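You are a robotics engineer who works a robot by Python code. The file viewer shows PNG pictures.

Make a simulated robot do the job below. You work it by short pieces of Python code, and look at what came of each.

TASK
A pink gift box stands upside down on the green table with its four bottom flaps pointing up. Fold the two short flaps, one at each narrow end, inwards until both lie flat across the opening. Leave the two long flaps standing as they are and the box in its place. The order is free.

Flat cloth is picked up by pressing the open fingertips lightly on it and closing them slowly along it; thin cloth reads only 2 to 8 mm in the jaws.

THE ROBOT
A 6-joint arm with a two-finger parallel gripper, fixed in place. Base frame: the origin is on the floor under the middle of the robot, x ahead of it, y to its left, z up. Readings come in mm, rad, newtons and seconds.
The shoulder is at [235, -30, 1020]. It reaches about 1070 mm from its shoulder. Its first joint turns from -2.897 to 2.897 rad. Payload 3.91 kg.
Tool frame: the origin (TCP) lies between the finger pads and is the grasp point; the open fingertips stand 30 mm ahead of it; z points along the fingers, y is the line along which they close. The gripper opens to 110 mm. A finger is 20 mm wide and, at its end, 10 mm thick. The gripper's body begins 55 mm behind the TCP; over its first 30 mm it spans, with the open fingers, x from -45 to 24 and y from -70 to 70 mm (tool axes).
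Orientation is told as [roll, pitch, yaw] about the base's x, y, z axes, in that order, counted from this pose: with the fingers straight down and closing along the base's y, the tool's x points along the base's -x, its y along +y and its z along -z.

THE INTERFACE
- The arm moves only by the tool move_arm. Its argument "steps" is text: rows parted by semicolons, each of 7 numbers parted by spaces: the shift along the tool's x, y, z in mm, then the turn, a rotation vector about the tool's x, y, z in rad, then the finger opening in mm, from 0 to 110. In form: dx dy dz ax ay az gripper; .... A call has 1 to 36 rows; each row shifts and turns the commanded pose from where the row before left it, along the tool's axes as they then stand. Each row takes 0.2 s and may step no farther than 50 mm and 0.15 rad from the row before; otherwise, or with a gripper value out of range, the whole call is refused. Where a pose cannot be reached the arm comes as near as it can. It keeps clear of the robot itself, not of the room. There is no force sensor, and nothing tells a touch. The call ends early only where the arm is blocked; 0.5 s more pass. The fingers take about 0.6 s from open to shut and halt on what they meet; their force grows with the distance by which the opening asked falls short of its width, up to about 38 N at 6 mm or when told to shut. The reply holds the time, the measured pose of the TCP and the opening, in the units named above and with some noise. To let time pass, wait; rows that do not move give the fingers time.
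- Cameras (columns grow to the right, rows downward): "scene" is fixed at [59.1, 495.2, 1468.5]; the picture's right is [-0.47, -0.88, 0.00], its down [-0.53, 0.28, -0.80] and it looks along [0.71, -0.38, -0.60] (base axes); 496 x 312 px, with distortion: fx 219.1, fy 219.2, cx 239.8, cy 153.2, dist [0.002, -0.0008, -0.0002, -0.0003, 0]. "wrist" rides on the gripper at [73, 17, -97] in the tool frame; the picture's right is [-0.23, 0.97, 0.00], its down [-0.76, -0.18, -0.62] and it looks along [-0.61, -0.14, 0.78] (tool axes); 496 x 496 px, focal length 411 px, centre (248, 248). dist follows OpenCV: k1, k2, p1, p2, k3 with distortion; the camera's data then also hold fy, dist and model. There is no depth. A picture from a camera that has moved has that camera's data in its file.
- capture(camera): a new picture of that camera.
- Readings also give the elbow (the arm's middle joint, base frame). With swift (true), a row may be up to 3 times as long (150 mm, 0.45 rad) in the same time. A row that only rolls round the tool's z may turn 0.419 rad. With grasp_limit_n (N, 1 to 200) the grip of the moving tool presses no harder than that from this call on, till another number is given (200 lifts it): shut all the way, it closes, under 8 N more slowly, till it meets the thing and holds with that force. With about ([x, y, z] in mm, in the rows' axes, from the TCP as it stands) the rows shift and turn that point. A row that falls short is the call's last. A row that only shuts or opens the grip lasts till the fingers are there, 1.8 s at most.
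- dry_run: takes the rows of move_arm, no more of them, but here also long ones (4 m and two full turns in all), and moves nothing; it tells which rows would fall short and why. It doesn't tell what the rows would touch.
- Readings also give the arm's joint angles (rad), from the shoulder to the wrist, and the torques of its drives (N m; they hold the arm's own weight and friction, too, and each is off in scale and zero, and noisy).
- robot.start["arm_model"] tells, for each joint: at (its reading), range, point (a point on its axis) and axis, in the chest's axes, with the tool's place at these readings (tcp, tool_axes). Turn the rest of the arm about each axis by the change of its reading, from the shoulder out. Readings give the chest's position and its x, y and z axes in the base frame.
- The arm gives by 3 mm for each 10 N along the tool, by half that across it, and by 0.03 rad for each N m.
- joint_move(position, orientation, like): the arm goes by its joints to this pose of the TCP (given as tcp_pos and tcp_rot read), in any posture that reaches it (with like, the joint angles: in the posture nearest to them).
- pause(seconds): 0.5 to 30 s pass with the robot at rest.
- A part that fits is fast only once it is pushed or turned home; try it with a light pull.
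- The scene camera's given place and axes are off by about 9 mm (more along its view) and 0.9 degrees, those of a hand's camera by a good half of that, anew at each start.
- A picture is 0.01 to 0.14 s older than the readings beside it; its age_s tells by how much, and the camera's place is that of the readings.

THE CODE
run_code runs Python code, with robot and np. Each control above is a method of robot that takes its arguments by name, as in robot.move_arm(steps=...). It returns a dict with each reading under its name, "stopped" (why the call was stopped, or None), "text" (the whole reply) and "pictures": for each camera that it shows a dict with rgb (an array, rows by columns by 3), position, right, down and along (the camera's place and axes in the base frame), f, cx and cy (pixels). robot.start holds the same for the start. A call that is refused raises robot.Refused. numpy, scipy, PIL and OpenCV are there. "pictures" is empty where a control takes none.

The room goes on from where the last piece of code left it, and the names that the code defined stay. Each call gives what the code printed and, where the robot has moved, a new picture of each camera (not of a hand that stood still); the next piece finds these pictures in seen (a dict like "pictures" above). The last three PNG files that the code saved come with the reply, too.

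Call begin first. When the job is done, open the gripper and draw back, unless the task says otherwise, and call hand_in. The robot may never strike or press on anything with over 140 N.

Request:
begin()

```text
The code runs in /workdir/runs/start0.
time_s: 0.0
tcp_pos: [533.8, 101.5, 1040.0]
tcp_rot: [-0.001, 0.0, 0.002]
gripper_width: 110.0
joint angles: [-0.41, -0.223, 0.0, 2.379, 0.0, 0.986, 0.41]
joint torques: [0.54, -6.7, -0.09, -10.31, 0.05, -0.11, -0.02]
elbow: [184.3, -52.2, 1450.9]
chest position: [235.3, -0.2, 1019.0]
chest axes: [[1.0, 0.0004, -0.0001], [-0.0004, 1.0, 0.0], [0.0001, 0.0, 1.0]]
at 0 s; pictures: scene, wrist
```

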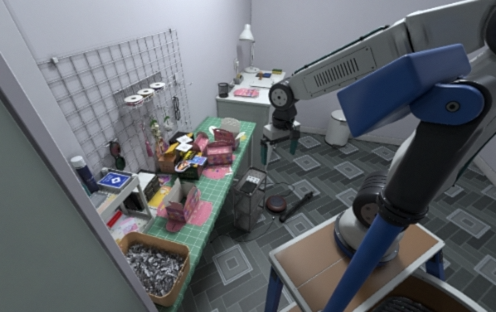

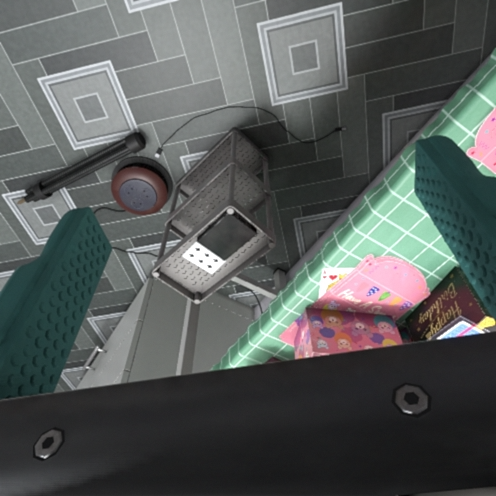

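```python
from PIL import Image
import cv2
print(robot.start.keys())
for k,v in robot.start.items():
    if k!='pictures': print(k, v)
for c,p in robot.start['pictures'].items():
    print(c, {k:v for k,v in p.items() if k!='rgb'})
im=robot.start['pictures']['scene']['rgb']
Image.fromarray(im[100:312,70:290]).resize((1100,1060),Image.BICUBIC).save('s.png')
```

```text
dict_keys(['stopped', 'text', 'time_s', 'tcp_pos', 'tcp_rot', 'gripper_width', 'joint angles', 'joint torques', 'elbow', 'chest position', 'chest axes', 'pictures', 'arm_model'])
stopped None
text time_s: 0.0
tcp_pos: [533.8, 101.5, 1040.0]
tcp_rot: [-0.001, 0.0, 0.002]
gripper_width: 110.0
joint angles: [-0.41, -0.223, 0.0, 2.379, 0.0, 0.986, 0.41]
joint torques: [0.54, -6.7, -0.09, -10.31, 0.05, -0.11, -0.02]
elbow: [184.3, -52.2, 1450.9]
chest position: [235.3, -0.2, 1019.0]
chest axes: [[1.0, 0.0004, -0.0001], [-0.0004, 1.0, 0.0], [0.0001, 0.0, 1.0]]
time_s 0.0
tcp_pos [533.8, 101.5, 1040.0]
tcp_rot [-0.001, 0.0, 0.002]
gripper_width 110.0
joint angles [-0.41, -0.223, 0.0, 2.379, 0.0, 0.986, 0.41]
joint torques [0.54, -6.7, -0.09, -10.31, 0.05, -0.11, -0.02]
elbow [184.3, -52.2, 1450.9]
chest position [235.3, -0.2, 1019.0]
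chest axes [[1.0, 0.0004, -0.0001], [-0.0004, 1.0, 0.0], [0.0001, 0.0, 1.0]]
arm_model {'at': [-0.41103, -0.22305, 0.0, 2.37923, 0.0, 0.98559, 0.4105], 'range': [[-2.86234, 2.86234], [-1.46608, 2.05949], [0.0, 0.0], [0.03491, 2.56563], [-2.86234, 2.86234], [-2.00713, 2.00713], [-3.00197, 3.00197]], 'point': [[-0.1, -30.0, -149.9], [-0.1, -30.0, 0.1], [-26.3, -41.4, 125.9], [-50.3, -51.9, 428.6], [75.8, 3.1, 387.1], [299.2, 100.4, 225.6], [299.2, 100.4, 155.6]], 'axis': [[0.0001, 0.0, -1.0], [-0.3995, 0.9167, 0.0], [0.0, 0.0, 0.0], [-0.3995, 0.9167, 0.0], [0.7642, 0.333, -0.5524], [-0.3995, 0.9167, 0.0], [0.0, 0.0, -1.0]], 'slides': [False, False, False, False, False, False, False], 'tcp': [299.2, 100.4, 20.6], 'tool_axes': [[-1.0, -0.0004, 0.0], [-0.0004, 1.0, 0.0], [0.0, 0.0, -1.0]]}
scene {'position': array([  59.1,  495.2, 1468.5]), 'right': array([-0.4694, -0.883 ,  0.    ]), 'down': array([-0.5271,  0.2802, -0.8023]), 'along': array([ 0.7084, -0.3766, -0.5969]), 'f': 219.1, 'cx': 239.8, 'cy': 153.2, 'fy': 219.2, 'dist': array([ 0.002 , -0.0008, -0.0002, -0.0003,  0.    ]), 'model': 'radial', 'age_s': 0.063}
wrist {'position': array([ 462.9,  117.9, 1137.4]), 'right': array([0.2268, 0.9739, 0.0011]), 'down': array([ 0.7617, -0.178 ,  0.6231]), 'along': array([ 0.607 , -0.1404, -0.7822]), 'f': 411.0, 'cx': 248.0, 'cy': 248.0, 'age_s': 0.051}
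at 0 s; pictures: s.png
```

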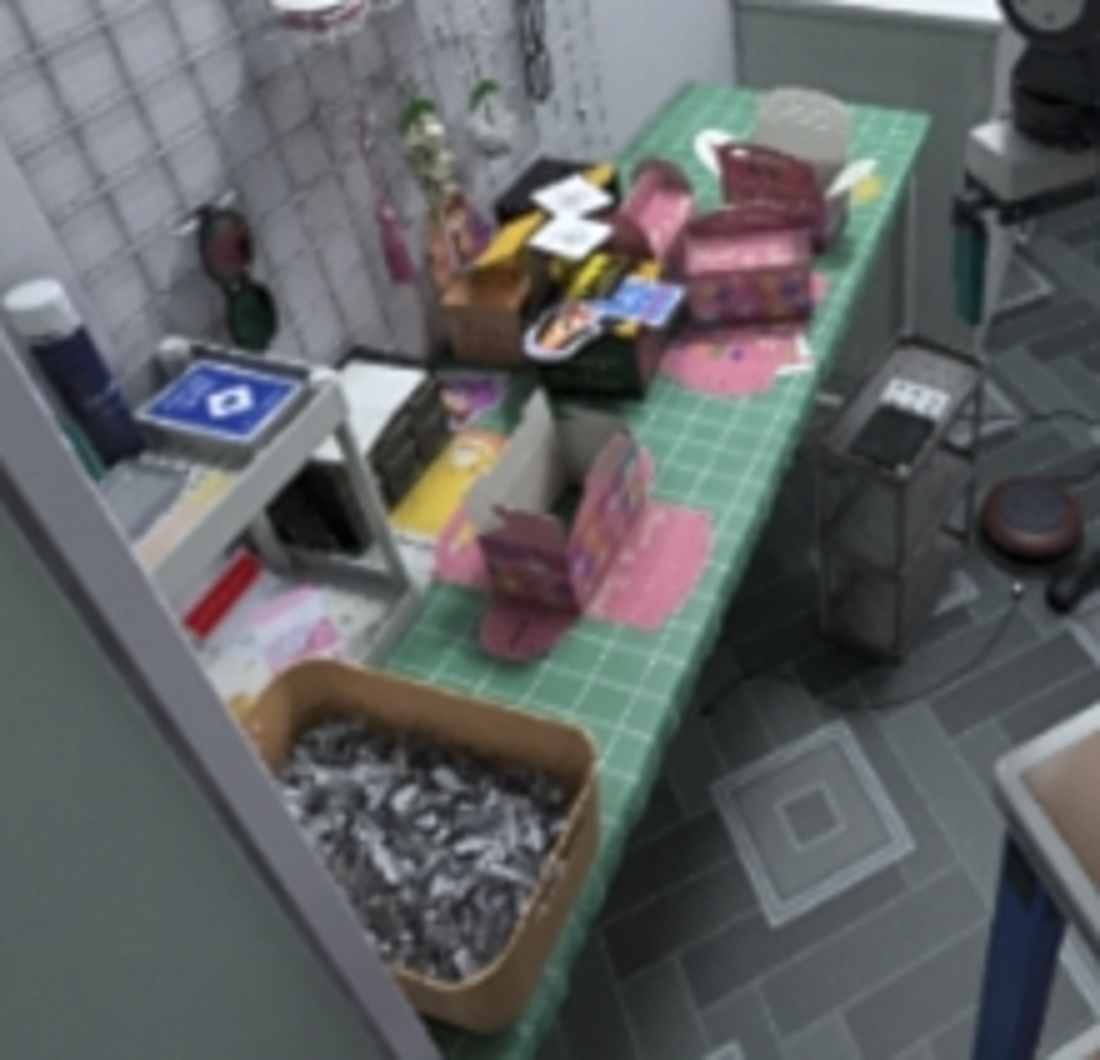

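```python
from scipy.spatial.transform import Rotation as Rot
np.set_printoptions(precision=2,suppress=True,linewidth=150)
def ray(p,u,v):
    x=(u-p['cx'])/p['f']; y=(v-p['cy'])/p.get('fy',p['f'])
    d=p['right']*x+p['down']*y+p['along']
    return np.array(p['position'],float), d/np.linalg.norm(d)
def onz(p,u,v,z):
    o,d=ray(p,u,v); return o+d*(z-o[2])/d[2]
def proj(p,X):
    X=np.asarray(X,float)-p['position']
    z=X@p['along']
    return np.stack([p['cx']+p['f']*(X@p['right'])/z, p['cy']+p.get('fy',p['f'])*(X@p['down'])/z],-1)
def tri(obs):
    A=np.zeros((3,3));b=np.zeros(3)
    for p,u,v in obs:
        o,d=ray(p,u,v);M=np.eye(3)-np.outer(d,d);A+=M;b+=M@o
    X=np.linalg.solve(A,b)
    return X,[np.round(proj(p,X)-[u,v],1) for p,u,v in obs]
S0=robot.start['pictures']['scene'];W0=robot.start['pictures']['wrist']
# the pink flap tip / card
print(tri([(S0,70+805/5,100+355/5),(W0,335,277)]))
print(tri([(S0,70+920/5,100+395/5),(W0,203,257)]))
for z in [650,700,750,800]:
    print(z,onz(S0,70+580/5,100+612/5,z),onz(S0,70+645/5,100+505/5,z),onz(S0,70+490/5,100+595/5,z))
```

```text
(array([823.7 , 144.5 , 745.01]), [array([-1. , -2.1]), array([-2.5, -8.9])])
(array([1028.08, -126.19,  395.74]), [array([-1. , -1.1]), array([-2.4, -3.9])])
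650 [691.87 426.54 650.  ] [781.11 335.   650.  ] [746.93 492.15 650.  ]
700 [653.21 430.73 700.  ] [737.01 344.79 700.  ] [704.91 492.33 700.  ]
750 [614.56 434.92 750.  ] [692.9  354.57 750.  ] [662.9  492.52 750.  ]
800 [575.91 439.12 800.  ] [648.8  364.36 800.  ] [620.88 492.71 800.  ]
at 0 s; pictures: none, as the robot has not moved
```

```python
R0=np.diag([-1.,1,-1])
def Rof(rpy): return Rot.from_euler('xyz',rpy).as_matrix()@R0
def rpyof(R): return Rot.from_matrix(R@R0.T).as_euler('xyz')
cur={'p':np.array(robot.start['tcp_pos'],float),'R':Rof(robot.start['tcp_rot']),'g':110.}
def rows_for(wps,step=30,rstep=0.1,start=None):
    p,R,g=(cur['p'].copy(),cur['R'].copy(),cur['g']) if start is None else start
    rows=[]
    for wp in wps:
        p1,R1,g1=wp
        p1=np.array(p1,float) if p1 is not None else p
        R1=R if R1 is None else R1
        g1=g if g1 is None else g1
        rv=Rot.from_matrix(R.T@R1).as_rotvec()
        n=int(max(1,np.ceil(np.linalg.norm(p1-p)/step-1e-6),np.ceil(np.linalg.norm(rv)/rstep-1e-6)))
        dp=(p1-p)/n; dR=Rot.from_rotvec(rv/n).as_matrix()
        for i in range(n):
            d=R.T@dp
            rows.append(list(d)+list(rv/n)+[g1])
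            R=R@dR; p=p+dp
        g=g1
    return rows,(p,R,g)
def fmt(rows): return '; '.join(' '.join('%.5f'%x for x in r) for r in rows)
last=None
def go(wps,step=30,rstep=0.1,**kw):
    global last
    rows,(p,R,g)=rows_for(wps,step,rstep)
    for i in range(0,len(rows),36):
        r=robot.move_arm(steps=fmt(rows[i:i+36]),**kw)
        last=r
        if r['stopped']:
            print('STOPPED',r['stopped'],r['text'])
            cur.update(p=np.array(r['tcp_pos'],float),R=Rof(r['tcp_rot']),g=g)
            return r
    cur.update(p=p,R=R,g=g)
    print('t',r['time_s'],'cmd',p,rpyof(R),'meas',r['tcp_pos'],r['tcp_rot'],'g',r['gripper_width'],'q',r['joint angles'])
    return r
def dry(wps):
    rows,_=rows_for(wps,step=400,rstep=1.0)
    r=robot.dry_run(steps=fmt(rows)); print(r['text'])
pics={}
def snap(name,cam='wrist',scale=2,save=True):
    r=robot.capture(camera=cam); p=r['pictures'][cam]; pics[name]=p
    if save:
        im=p['rgb']; Image.fromarray(im).resize((im.shape[1]*scale,im.shape[0]*scale),Image.BICUBIC).save(name+'.png')
    return p
dry([((560,380,1040),Rof([0,0,0.3]),None)])
r=go([((560,380,1040),Rof([0,0,0.3]),None)])
print(r['text'])
snap('a');
```

```text
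every row is in reach
t 2.5 cmd [ 560.  380. 1040.] [0.  0.  0.3] meas [561.6, 379.0, 1040.7] [-0.004, -0.002, 0.298] g 110.0 q [-0.899, 0.22, 0.0, 1.888, -0.005, 1.035, 0.604]
time_s: 2.5
tcp_pos: [561.6, 379.0, 1040.7]
tcp_rot: [-0.004, -0.002, 0.298]
gripper_width: 110.0
joint angles: [-0.899, 0.22, 0.0, 1.888, -0.005, 1.035, 0.604]
joint torques: [1.05, -19.14, -0.33, -10.18, 0.15, -0.16, -0.06]
elbow: [316.5, 74.0, 1430.5]
joints allow a turn about the tool's z of: [2.269, -3.491]
chest position: [235.2, -0.3, 1019.0]
chest axes: [[1.0, -0.0001, 0.0], [0.0001, 1.0, 0.0], [0.0, 0.0, 1.0]]
at 2 s; pictures: scene, wrist, a.png
```

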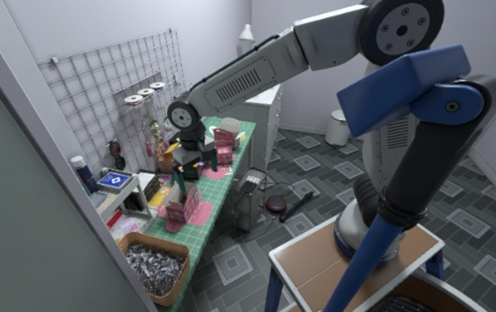

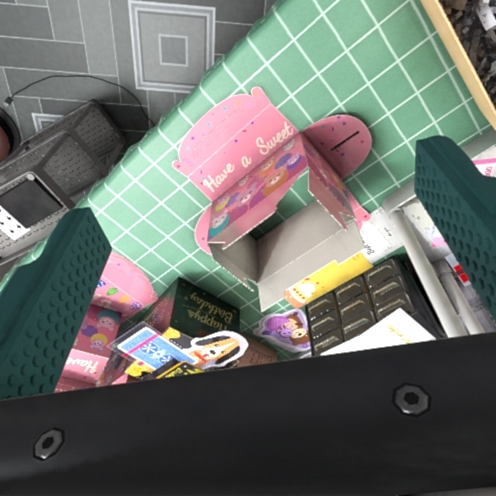

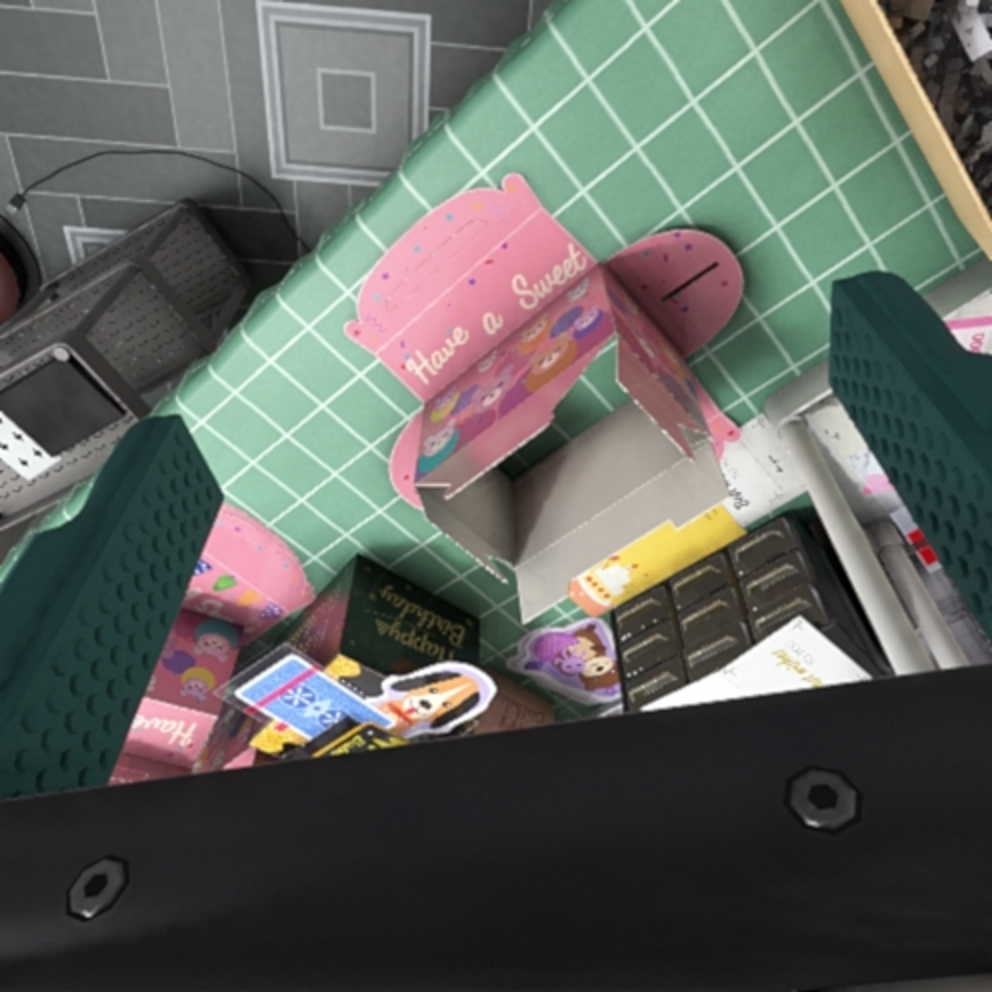

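```python
A=pics['a']
for uv in [(604,265),(424,400),(690,362),(513,480)]:
    print(onz(A,uv[0]/2,uv[1]/2,740))
go([((650,420,1020),Rof([0,0,0.3]),None)]);snap('b')
go([((650,330,1000),Rof([0,0,0.8]),None)]);snap('c')
go([((700,400,1000),Rof([0,0,0.8]),None)]);snap('d')
```

```text
[653.38 439.9  740.  ]
[739.77 350.42 740.  ]
[704.99 495.05 740.  ]
[792.98 405.28 740.  ]
t 3.7 cmd [ 650.  420. 1020.] [0.  0.  0.3] meas [651.1, 418.4, 1021.1] [-0.002, -0.001, 0.298] g 110.0 q [-0.824, 0.424, 0.0, 1.642, -0.003, 1.079, 0.527]
t 5.1 cmd [ 650.  330. 1000.] [0.  0.  0.8] meas [652.1, 329.1, 1001.7] [0.004, -0.003, 0.803] g 110.0 q [-0.709, 0.312, 0.0, 1.864, 0.005, 0.962, -0.098]
t 6.2 cmd [ 700.  400. 1000.] [0.  0.  0.8] meas [703.3, 398.7, 1001.6] [0.003, 0.002, 0.799] g 110.0 q [-0.742, 0.49, 0.0, 1.59, 0.002, 1.063, -0.059]
at 6 s; pictures: scene, wrist, b.png, c.png, d.png
```

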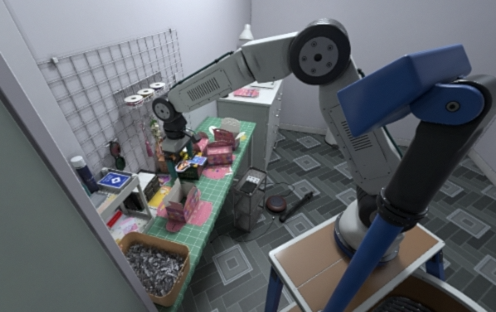

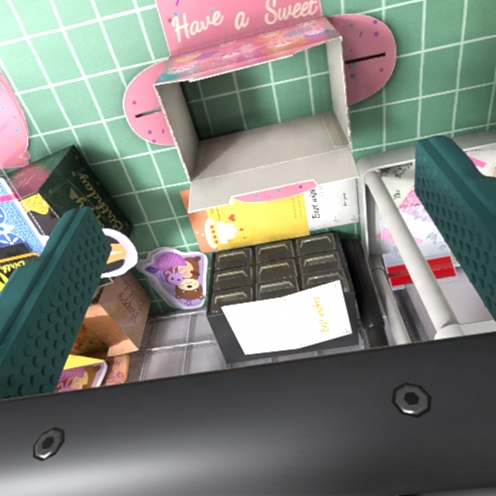

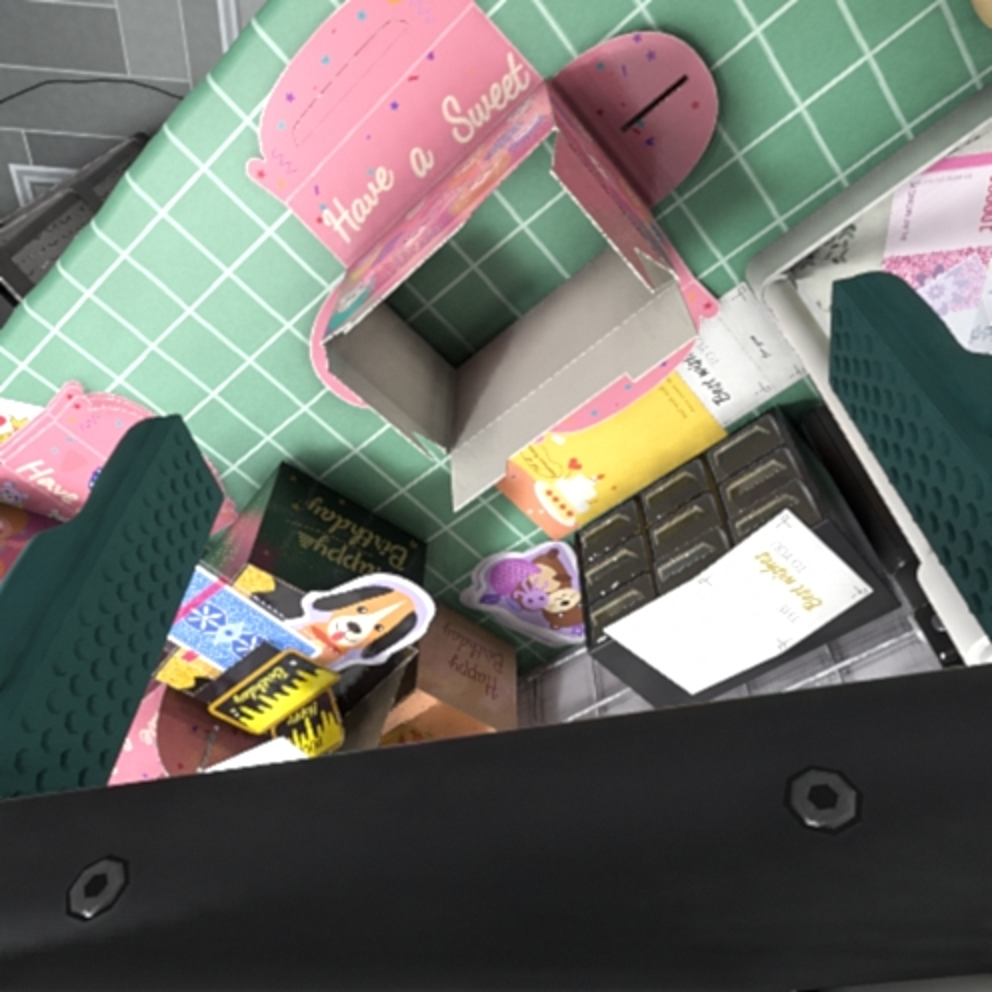

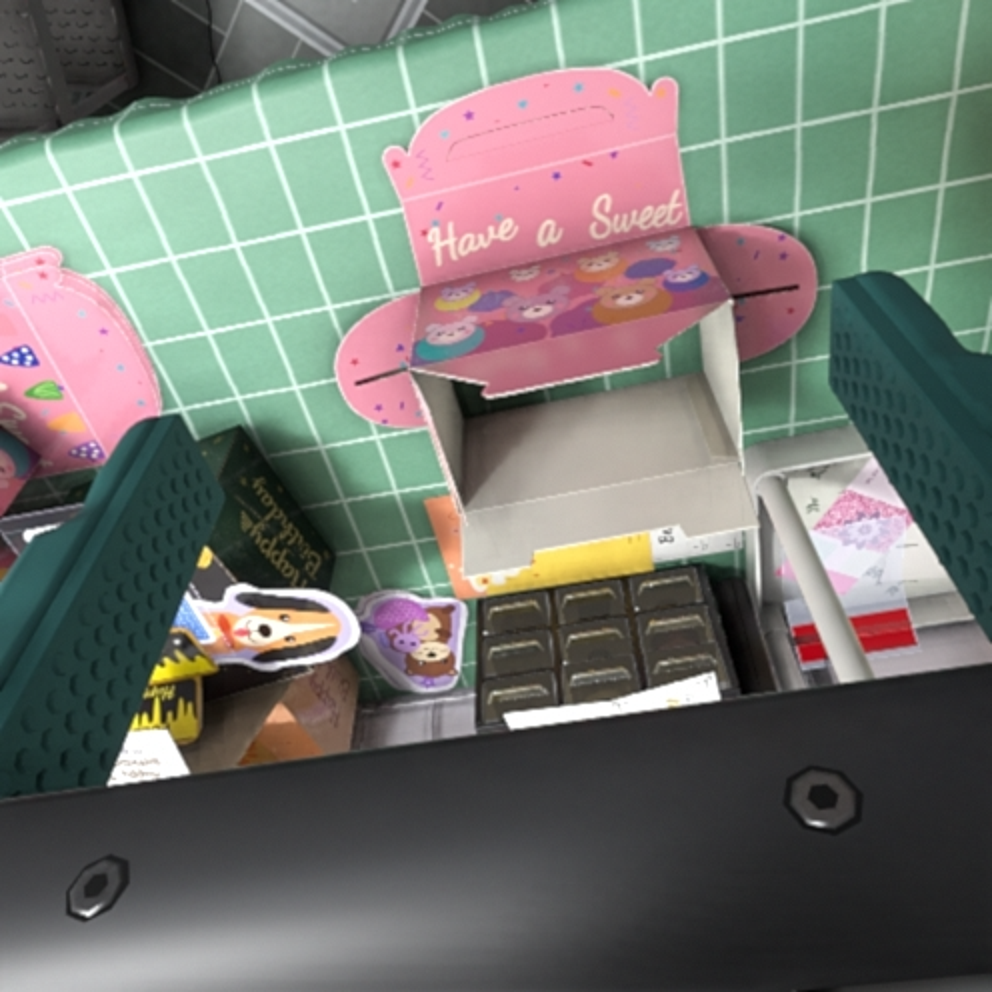

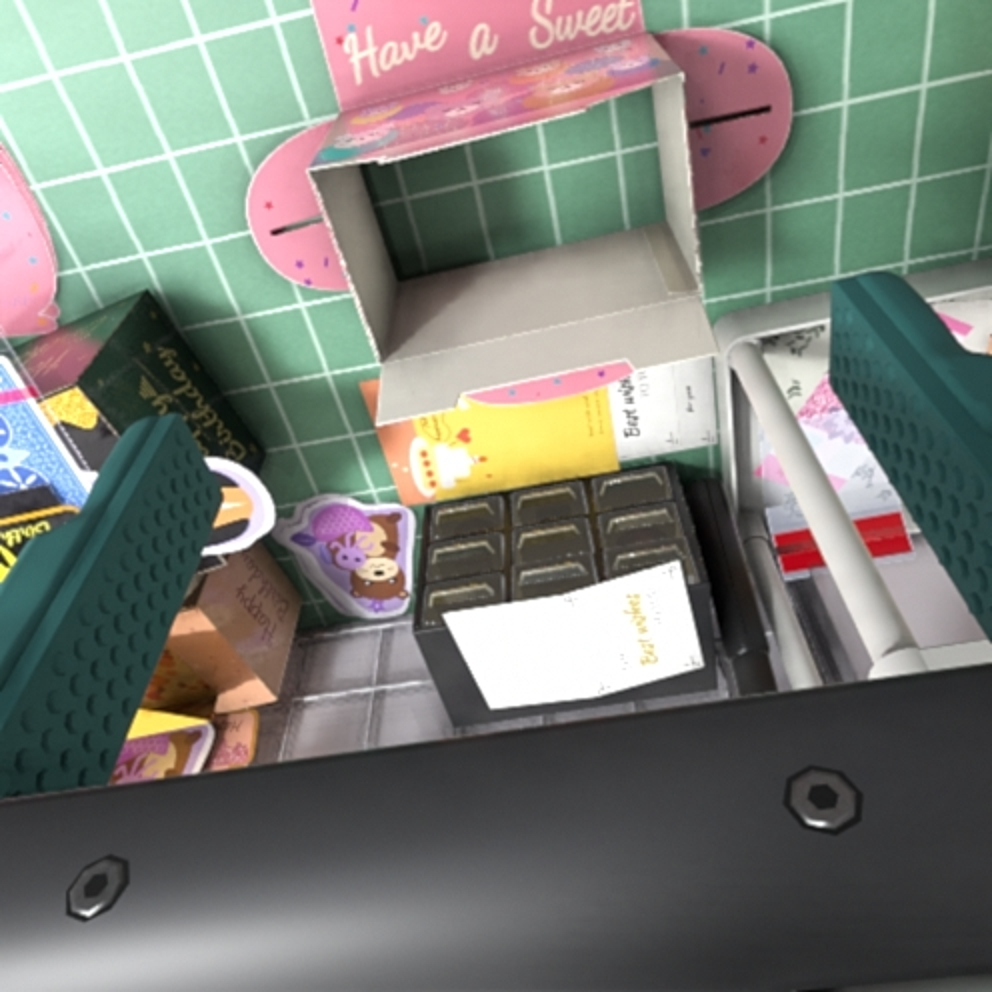

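```python
def T(d,s=2): 
    return tri([(pics[k],(u+.5)/s-.5,(v+.5)/s-.5) for k,(u,v) in d.items()])
P={}
for n,d in {'NL':dict(a=(417,483),b=(325,343),c=(411,369),d=(310,168)),
 'NR':dict(a=(617,330),b=(556,128),c=(733,298),d=(684,75)),
 'FL':dict(a=(515,568),b=(452,455),c=(466,515),d=(382,362)),
 'FR':dict(b=(674,283),c=(744,458),d=(703,292)),
 'bNR':dict(a=(604,265),b=(549,79),c=(697,226),d=(648,33)),
 'bFL':dict(a=(513,480),b=(458,369),c=(464,418),d=(398,282)),
 'tFL':dict(a=(523,623),b=(455,511),c=(464,574),d=(375,425)),
 'tFR':dict(a=(725,497),b=(697,338),c=(757,525),d=(717,353)),
 'tN_L':dict(a=(447,497),c=(486,398),d=(381,163)),
 'tN_R':dict(a=(553,418),c=(660,361)),
 }.items():
    X,e=T(d);P[n]=X;print(n,X,e)
def crop(name,box,s=6,out=None):
    im=Image.fromarray(pics[name]['rgb']).crop(box);im=im.resize((im.width*s,im.height*s),Image.BICUBIC);im.save(out or name+'_c.png');return im
crop('a',(190,120,380,320),5);crop('b',(140,30,370,270),5)
```

```text
NL [750.55 351.76 802.36] [array([0.5, 0.1]), array([-0.4, -0.9]), array([-0. ,  0.4]), array([-0.8,  0.3])]
NR [656.83 440.95 803.05] [array([1.2, 0.1]), array([-0.1, -1.1]), array([-0.6,  1.5]), array([-1.3, -1.7])]
FL [800.1  407.65 809.9 ] [array([1.6, 0.4]), array([-1.2, -1.2]), array([-1. ,  0.6]), array([ 0.1, -0.2])]
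FR [709.53 494.89 808.05] [array([ 0.6, -2.1]), array([-0.8,  2.1]), array([-0.7, -0.8])]
bNR [656.82 441.52 728.32] [array([ 0.2, -1. ]), array([-0.6,  0.1]), array([-0.8,  1.8]), array([ 0.6, -0.8])]
bFL [805.08 407.67 723.43] [array([ 1.2, -0. ]), array([-0.7, -0.3]), array([-0.4,  0.6]), array([-0.6, -0.7])]
tFL [805.84 411.29 843.51] [array([ 1.1, -0.5]), array([-0.6, -1.1]), array([-0.9,  2.3]), array([-0.6, -1.1])]
tFR [715.47 496.51 844.71] [array([2.5, 0.2]), array([-2.1, -1.2]), array([-0.2,  1.1]), array([-1.3, -0.7])]
tN_L [719.76 369.04 850.72] [array([0.8, 0.1]), array([0.2, 0.1]), array([-1.5, -0.9])]
tN_R [675.57 411.05 849.68] [array([0.2, 0.3]), array([-0. , -0.4])]
at 6 s; pictures: a_c.png, b_c.png
```

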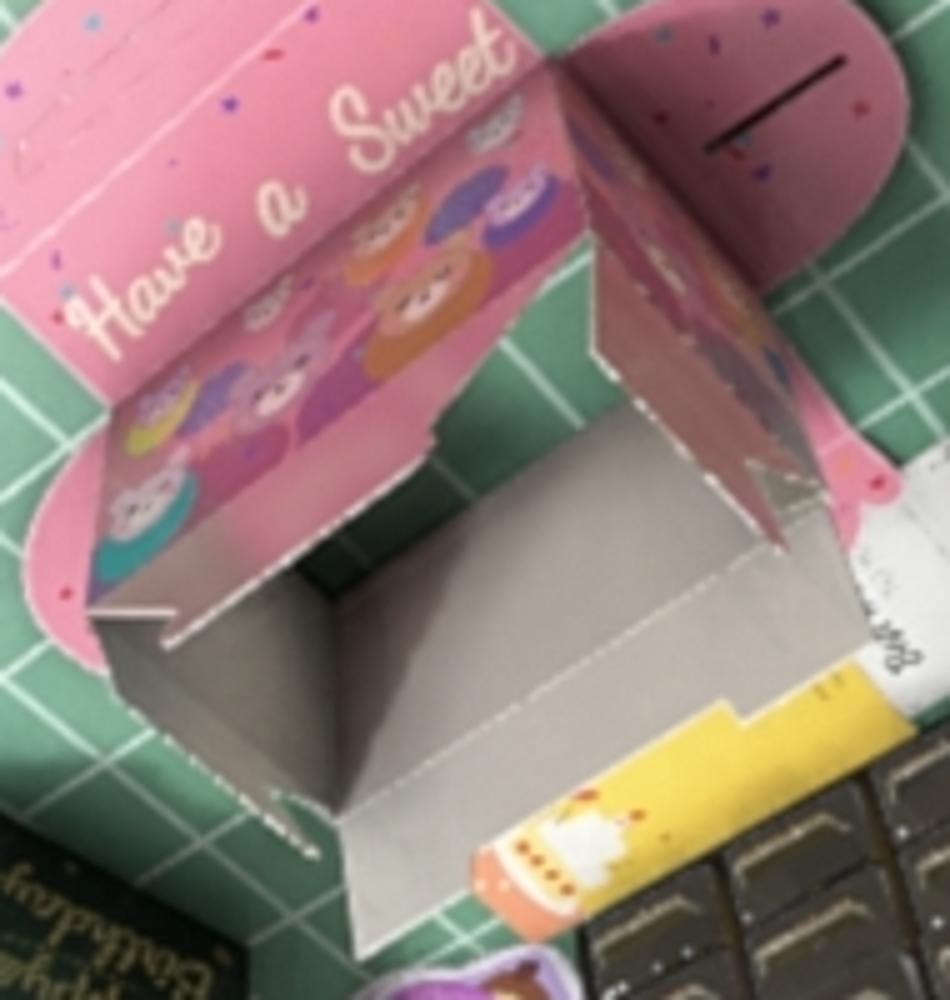

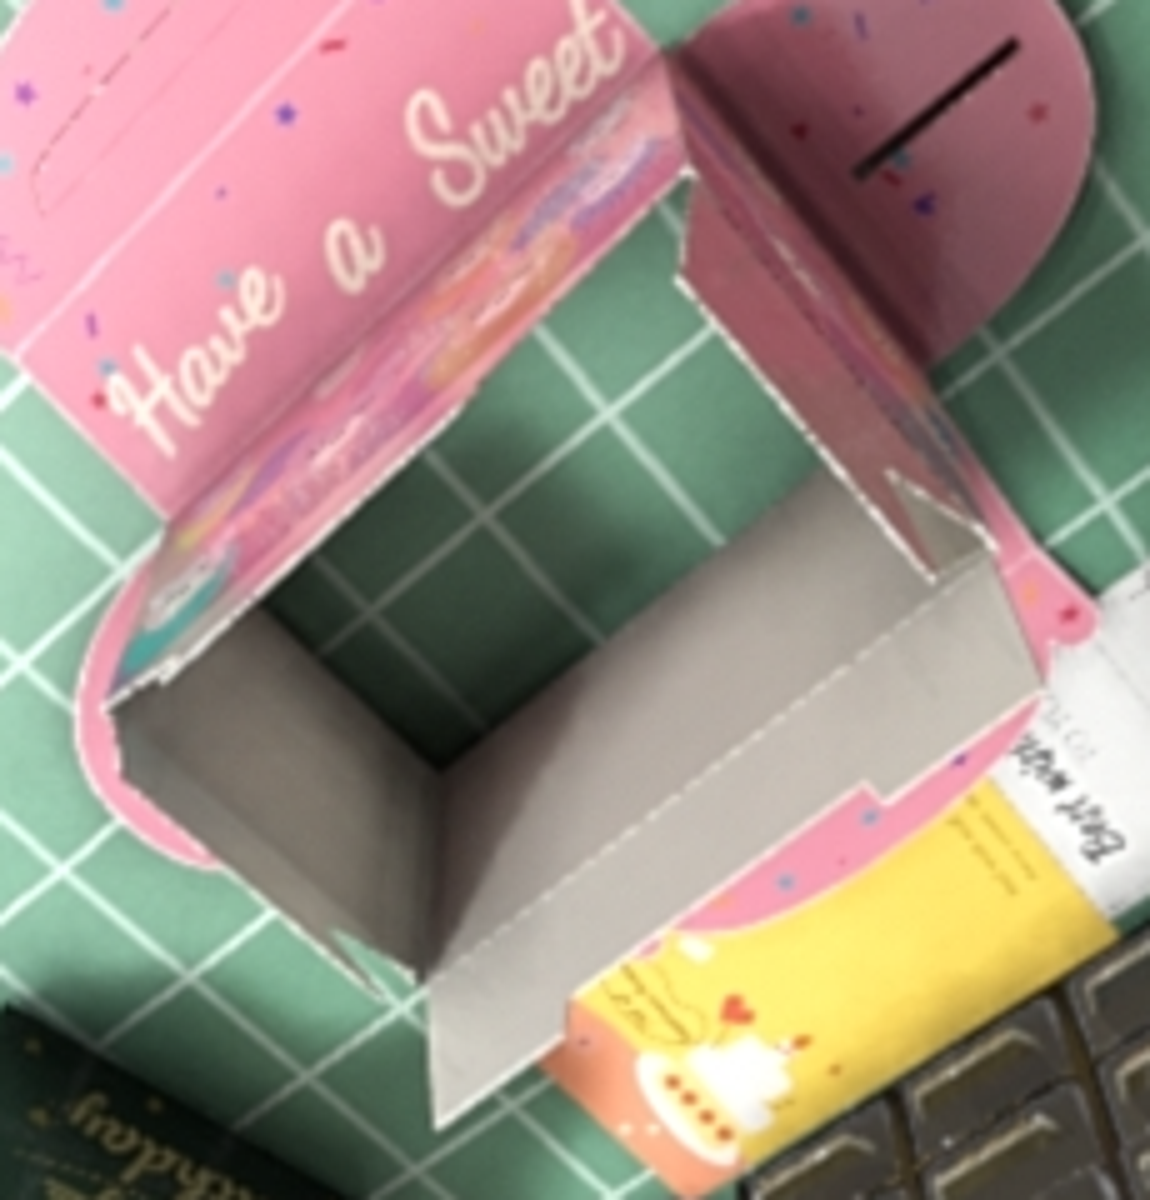

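```python
def s5(u,v): return (S0,70+(u+.5)/5-.5,100+(v+.5)/5-.5)
def w2(k,u,v): return (pics[k],(u+.5)/2-.5,(v+.5)/2-.5)
print('shelf post top',tri([s5(325,385),w2('d',897,660)]))
print('shelf post base',tri([s5(400,585),w2('d',740,350),w2('c',770,485),w2('b',785,300)]))
print('card',tri([w2('b',790,508),w2('d',681,561),w2('c',716,675),w2('a',800,619)]))
print('dog',tri([w2('b',355,628),w2('c',263,632),w2('a',425,707)]))
print('check scene NR',proj(S0,P['NR']),proj(S0,P['bNR']),(70+580/5,100+612/5))
for z in [950,1000,1050,1100]: print('spray top',onz(*s5(40,300),z))
u=(P['NR']-P['NL']+P['FR']-P['FL']);u[2]=0;u/=np.linalg.norm(u);print(u,np.arctan2(-u[0],u[1]))
C=(P['NR']+P['NL']+P['FR']+P['FL'])/4;print(C)
```

```text
shelf post top (array([732.94, 554.35, 943.58]), [array([0.1, 0.1]), array([0.1, 1.2])])
shelf post base (array([739.54, 564.95, 734.78]), [array([-3.2, -2.2]), array([-0.4, -1.4]), array([-1.9, -4.8]), array([-3.7, -8.1])])
card (array([806.76, 562.69, 829.47]), [array([-2. ,  0.6]), array([-0.5, -0.1]), array([0.5, 0.2]), array([ 1.5, -0.5])])
dog (array([916.49, 359.71, 815.98]), [array([-0.8,  0.1]), array([-0.3,  0.6]), array([ 0.7, -0.6])])
check scene NR [179.19 206.27] [182.1  218.49] (186.0, 222.4)
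spray top [928.81 733.64 950.  ]
spray top [ 844.94  710.65 1000.  ]
spray top [ 761.07  687.65 1050.  ]
spray top [ 677.21  664.66 1100.  ]
[-0.72  0.69  0.  ] 0.807183116489378
[729.25 423.81 805.84]
at 6 s; pictures: none, as the robot has not moved
```

```python
v=np.array([u[1],-u[0],0]);zz=np.array([0,0,1.]);YAW=0.807
def B(a,b,z): return np.array([C[0],C[1],0])+u*a+v*b+zz*z
def toB(X): d=np.asarray(X)-[C[0],C[1],0]; return np.array([d@u,d@v,d[2]])
go([(B(40,-20,1000),Rof([0,0,YAW-np.pi/2]),None)],rstep=0.14);snap('e')
go([(B(-10,-20,1000),Rof([0,0,YAW]),None),(B(-60,-10,1000),Rof([0,0,YAW+np.pi/2]),None)],rstep=0.14);snap('f')
go([(B(0,-80,960),Rof([0,0,YAW]),None)],rstep=0.14);snap('g')
```

```text
t 9.0 cmd [ 686.53  437.03 1000.  ] [ 0.    0.   -0.76] meas [686.9, 434.8, 1000.3] [0.004, 0.0, -0.768] g 110.0 q [-0.799, 0.522, 0.0, 1.541, 0.0, 1.075, 1.567]
t 14.1 cmd [ 765.68  375.1  1000.  ] [0.   0.   2.38] meas [767.0, 373.9, 1000.8] [0.002, 0.001, 2.376] g 110.0 q [-0.649, 0.564, 0.0, 1.47, 0.0, 1.11, -1.728]
t 16.9 cmd [673.93 366.03 960.  ] [0.   0.   0.81] meas [672.6, 364.9, 960.4] [0.005, 0.0, 0.804] g 110.0 q [-0.731, 0.443, 0.0, 1.77, 0.005, 0.929, -0.079]
at 17 s; pictures: scene, wrist, e.png, f.png, g.png
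```

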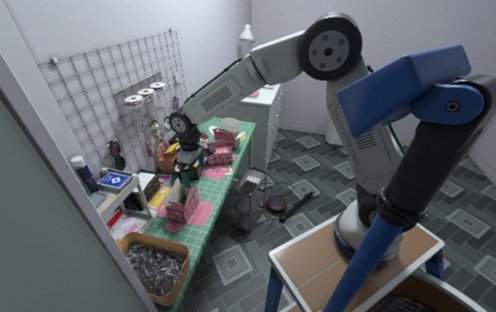

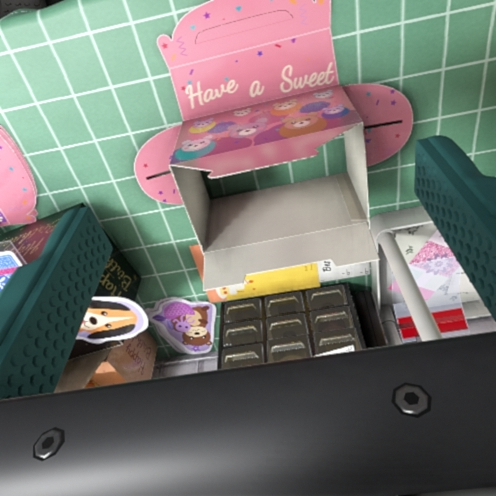

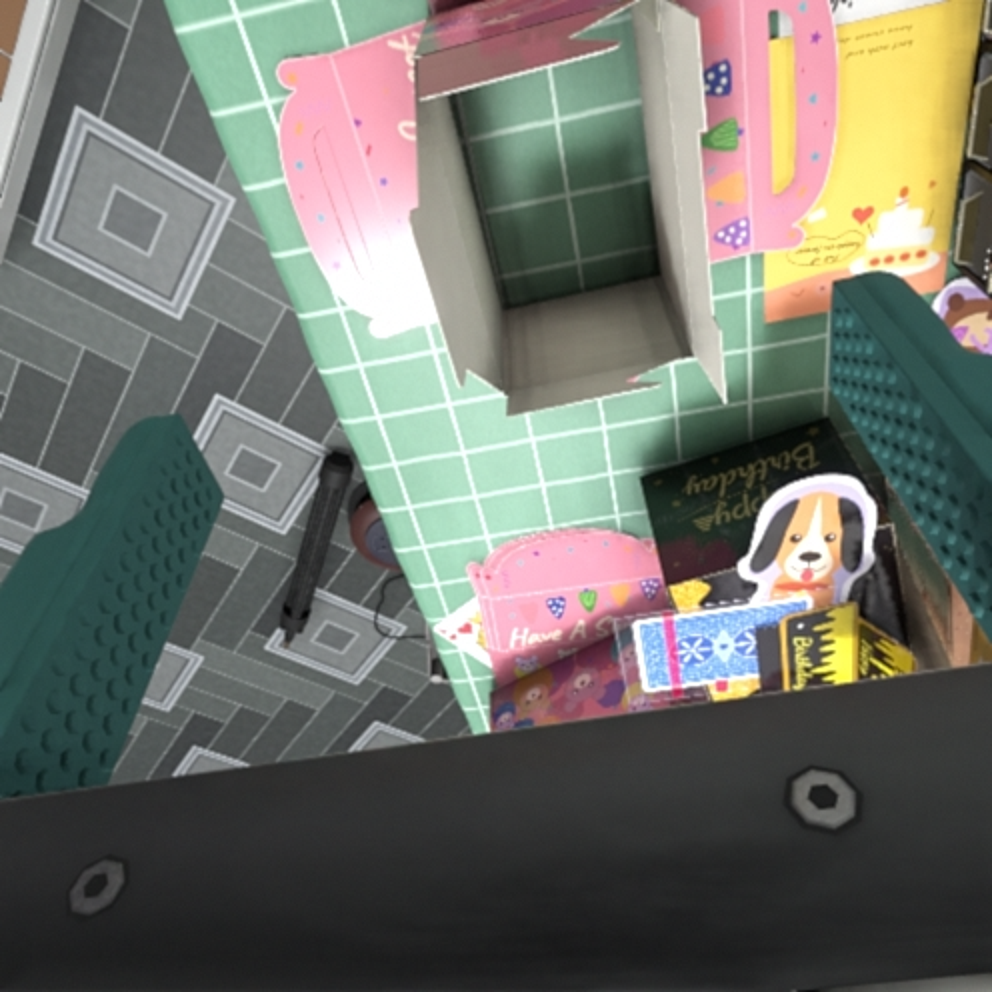

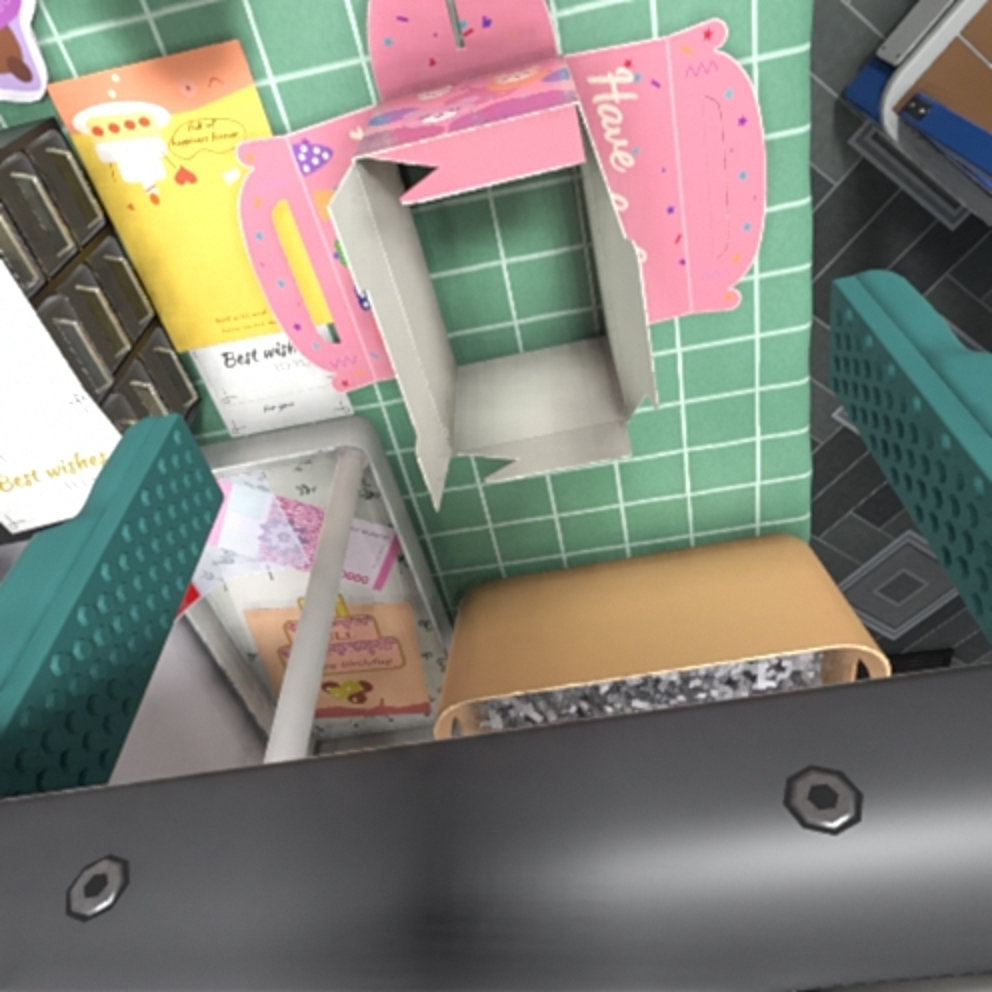

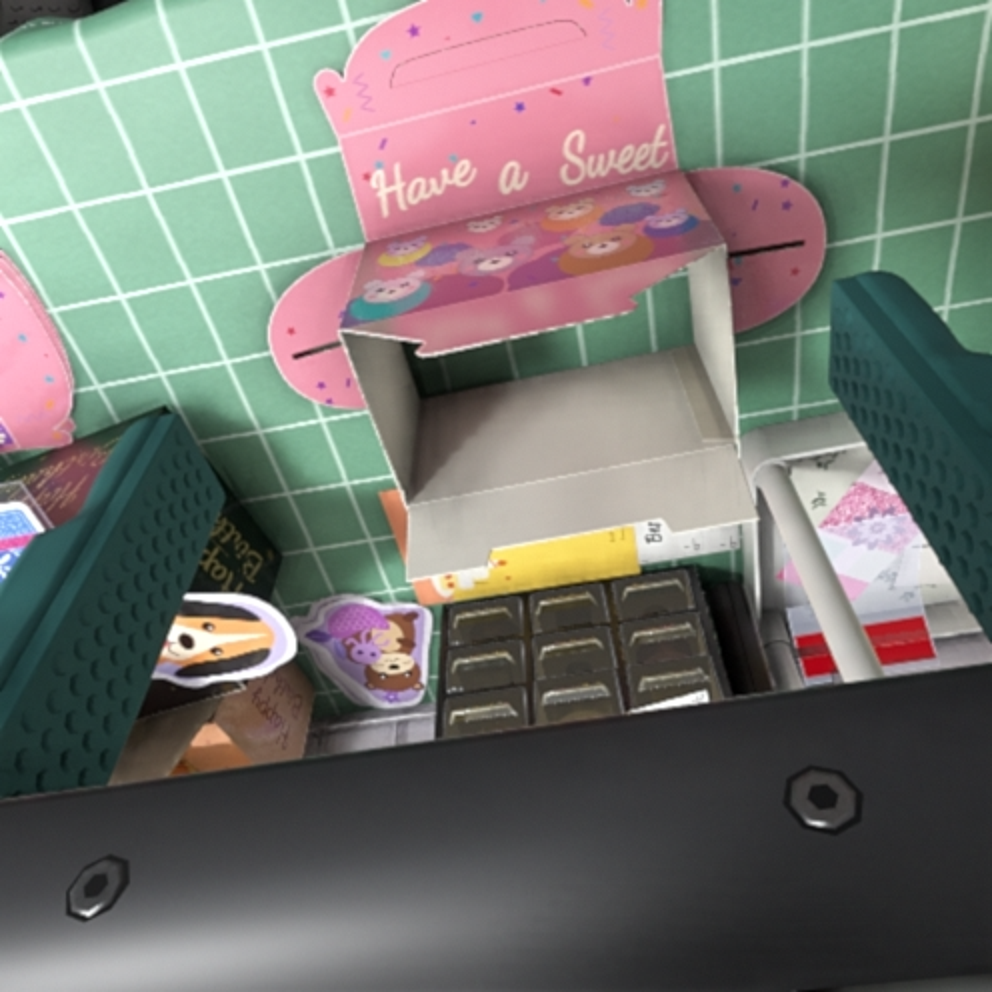

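```python
crop('e',(190,0,380,220),5);crop('f',(150,20,350,270),5);crop('g',(160,70,390,300),5)
```

```text
at 17 s; pictures: e_c.png, f_c.png, g_c.png
```

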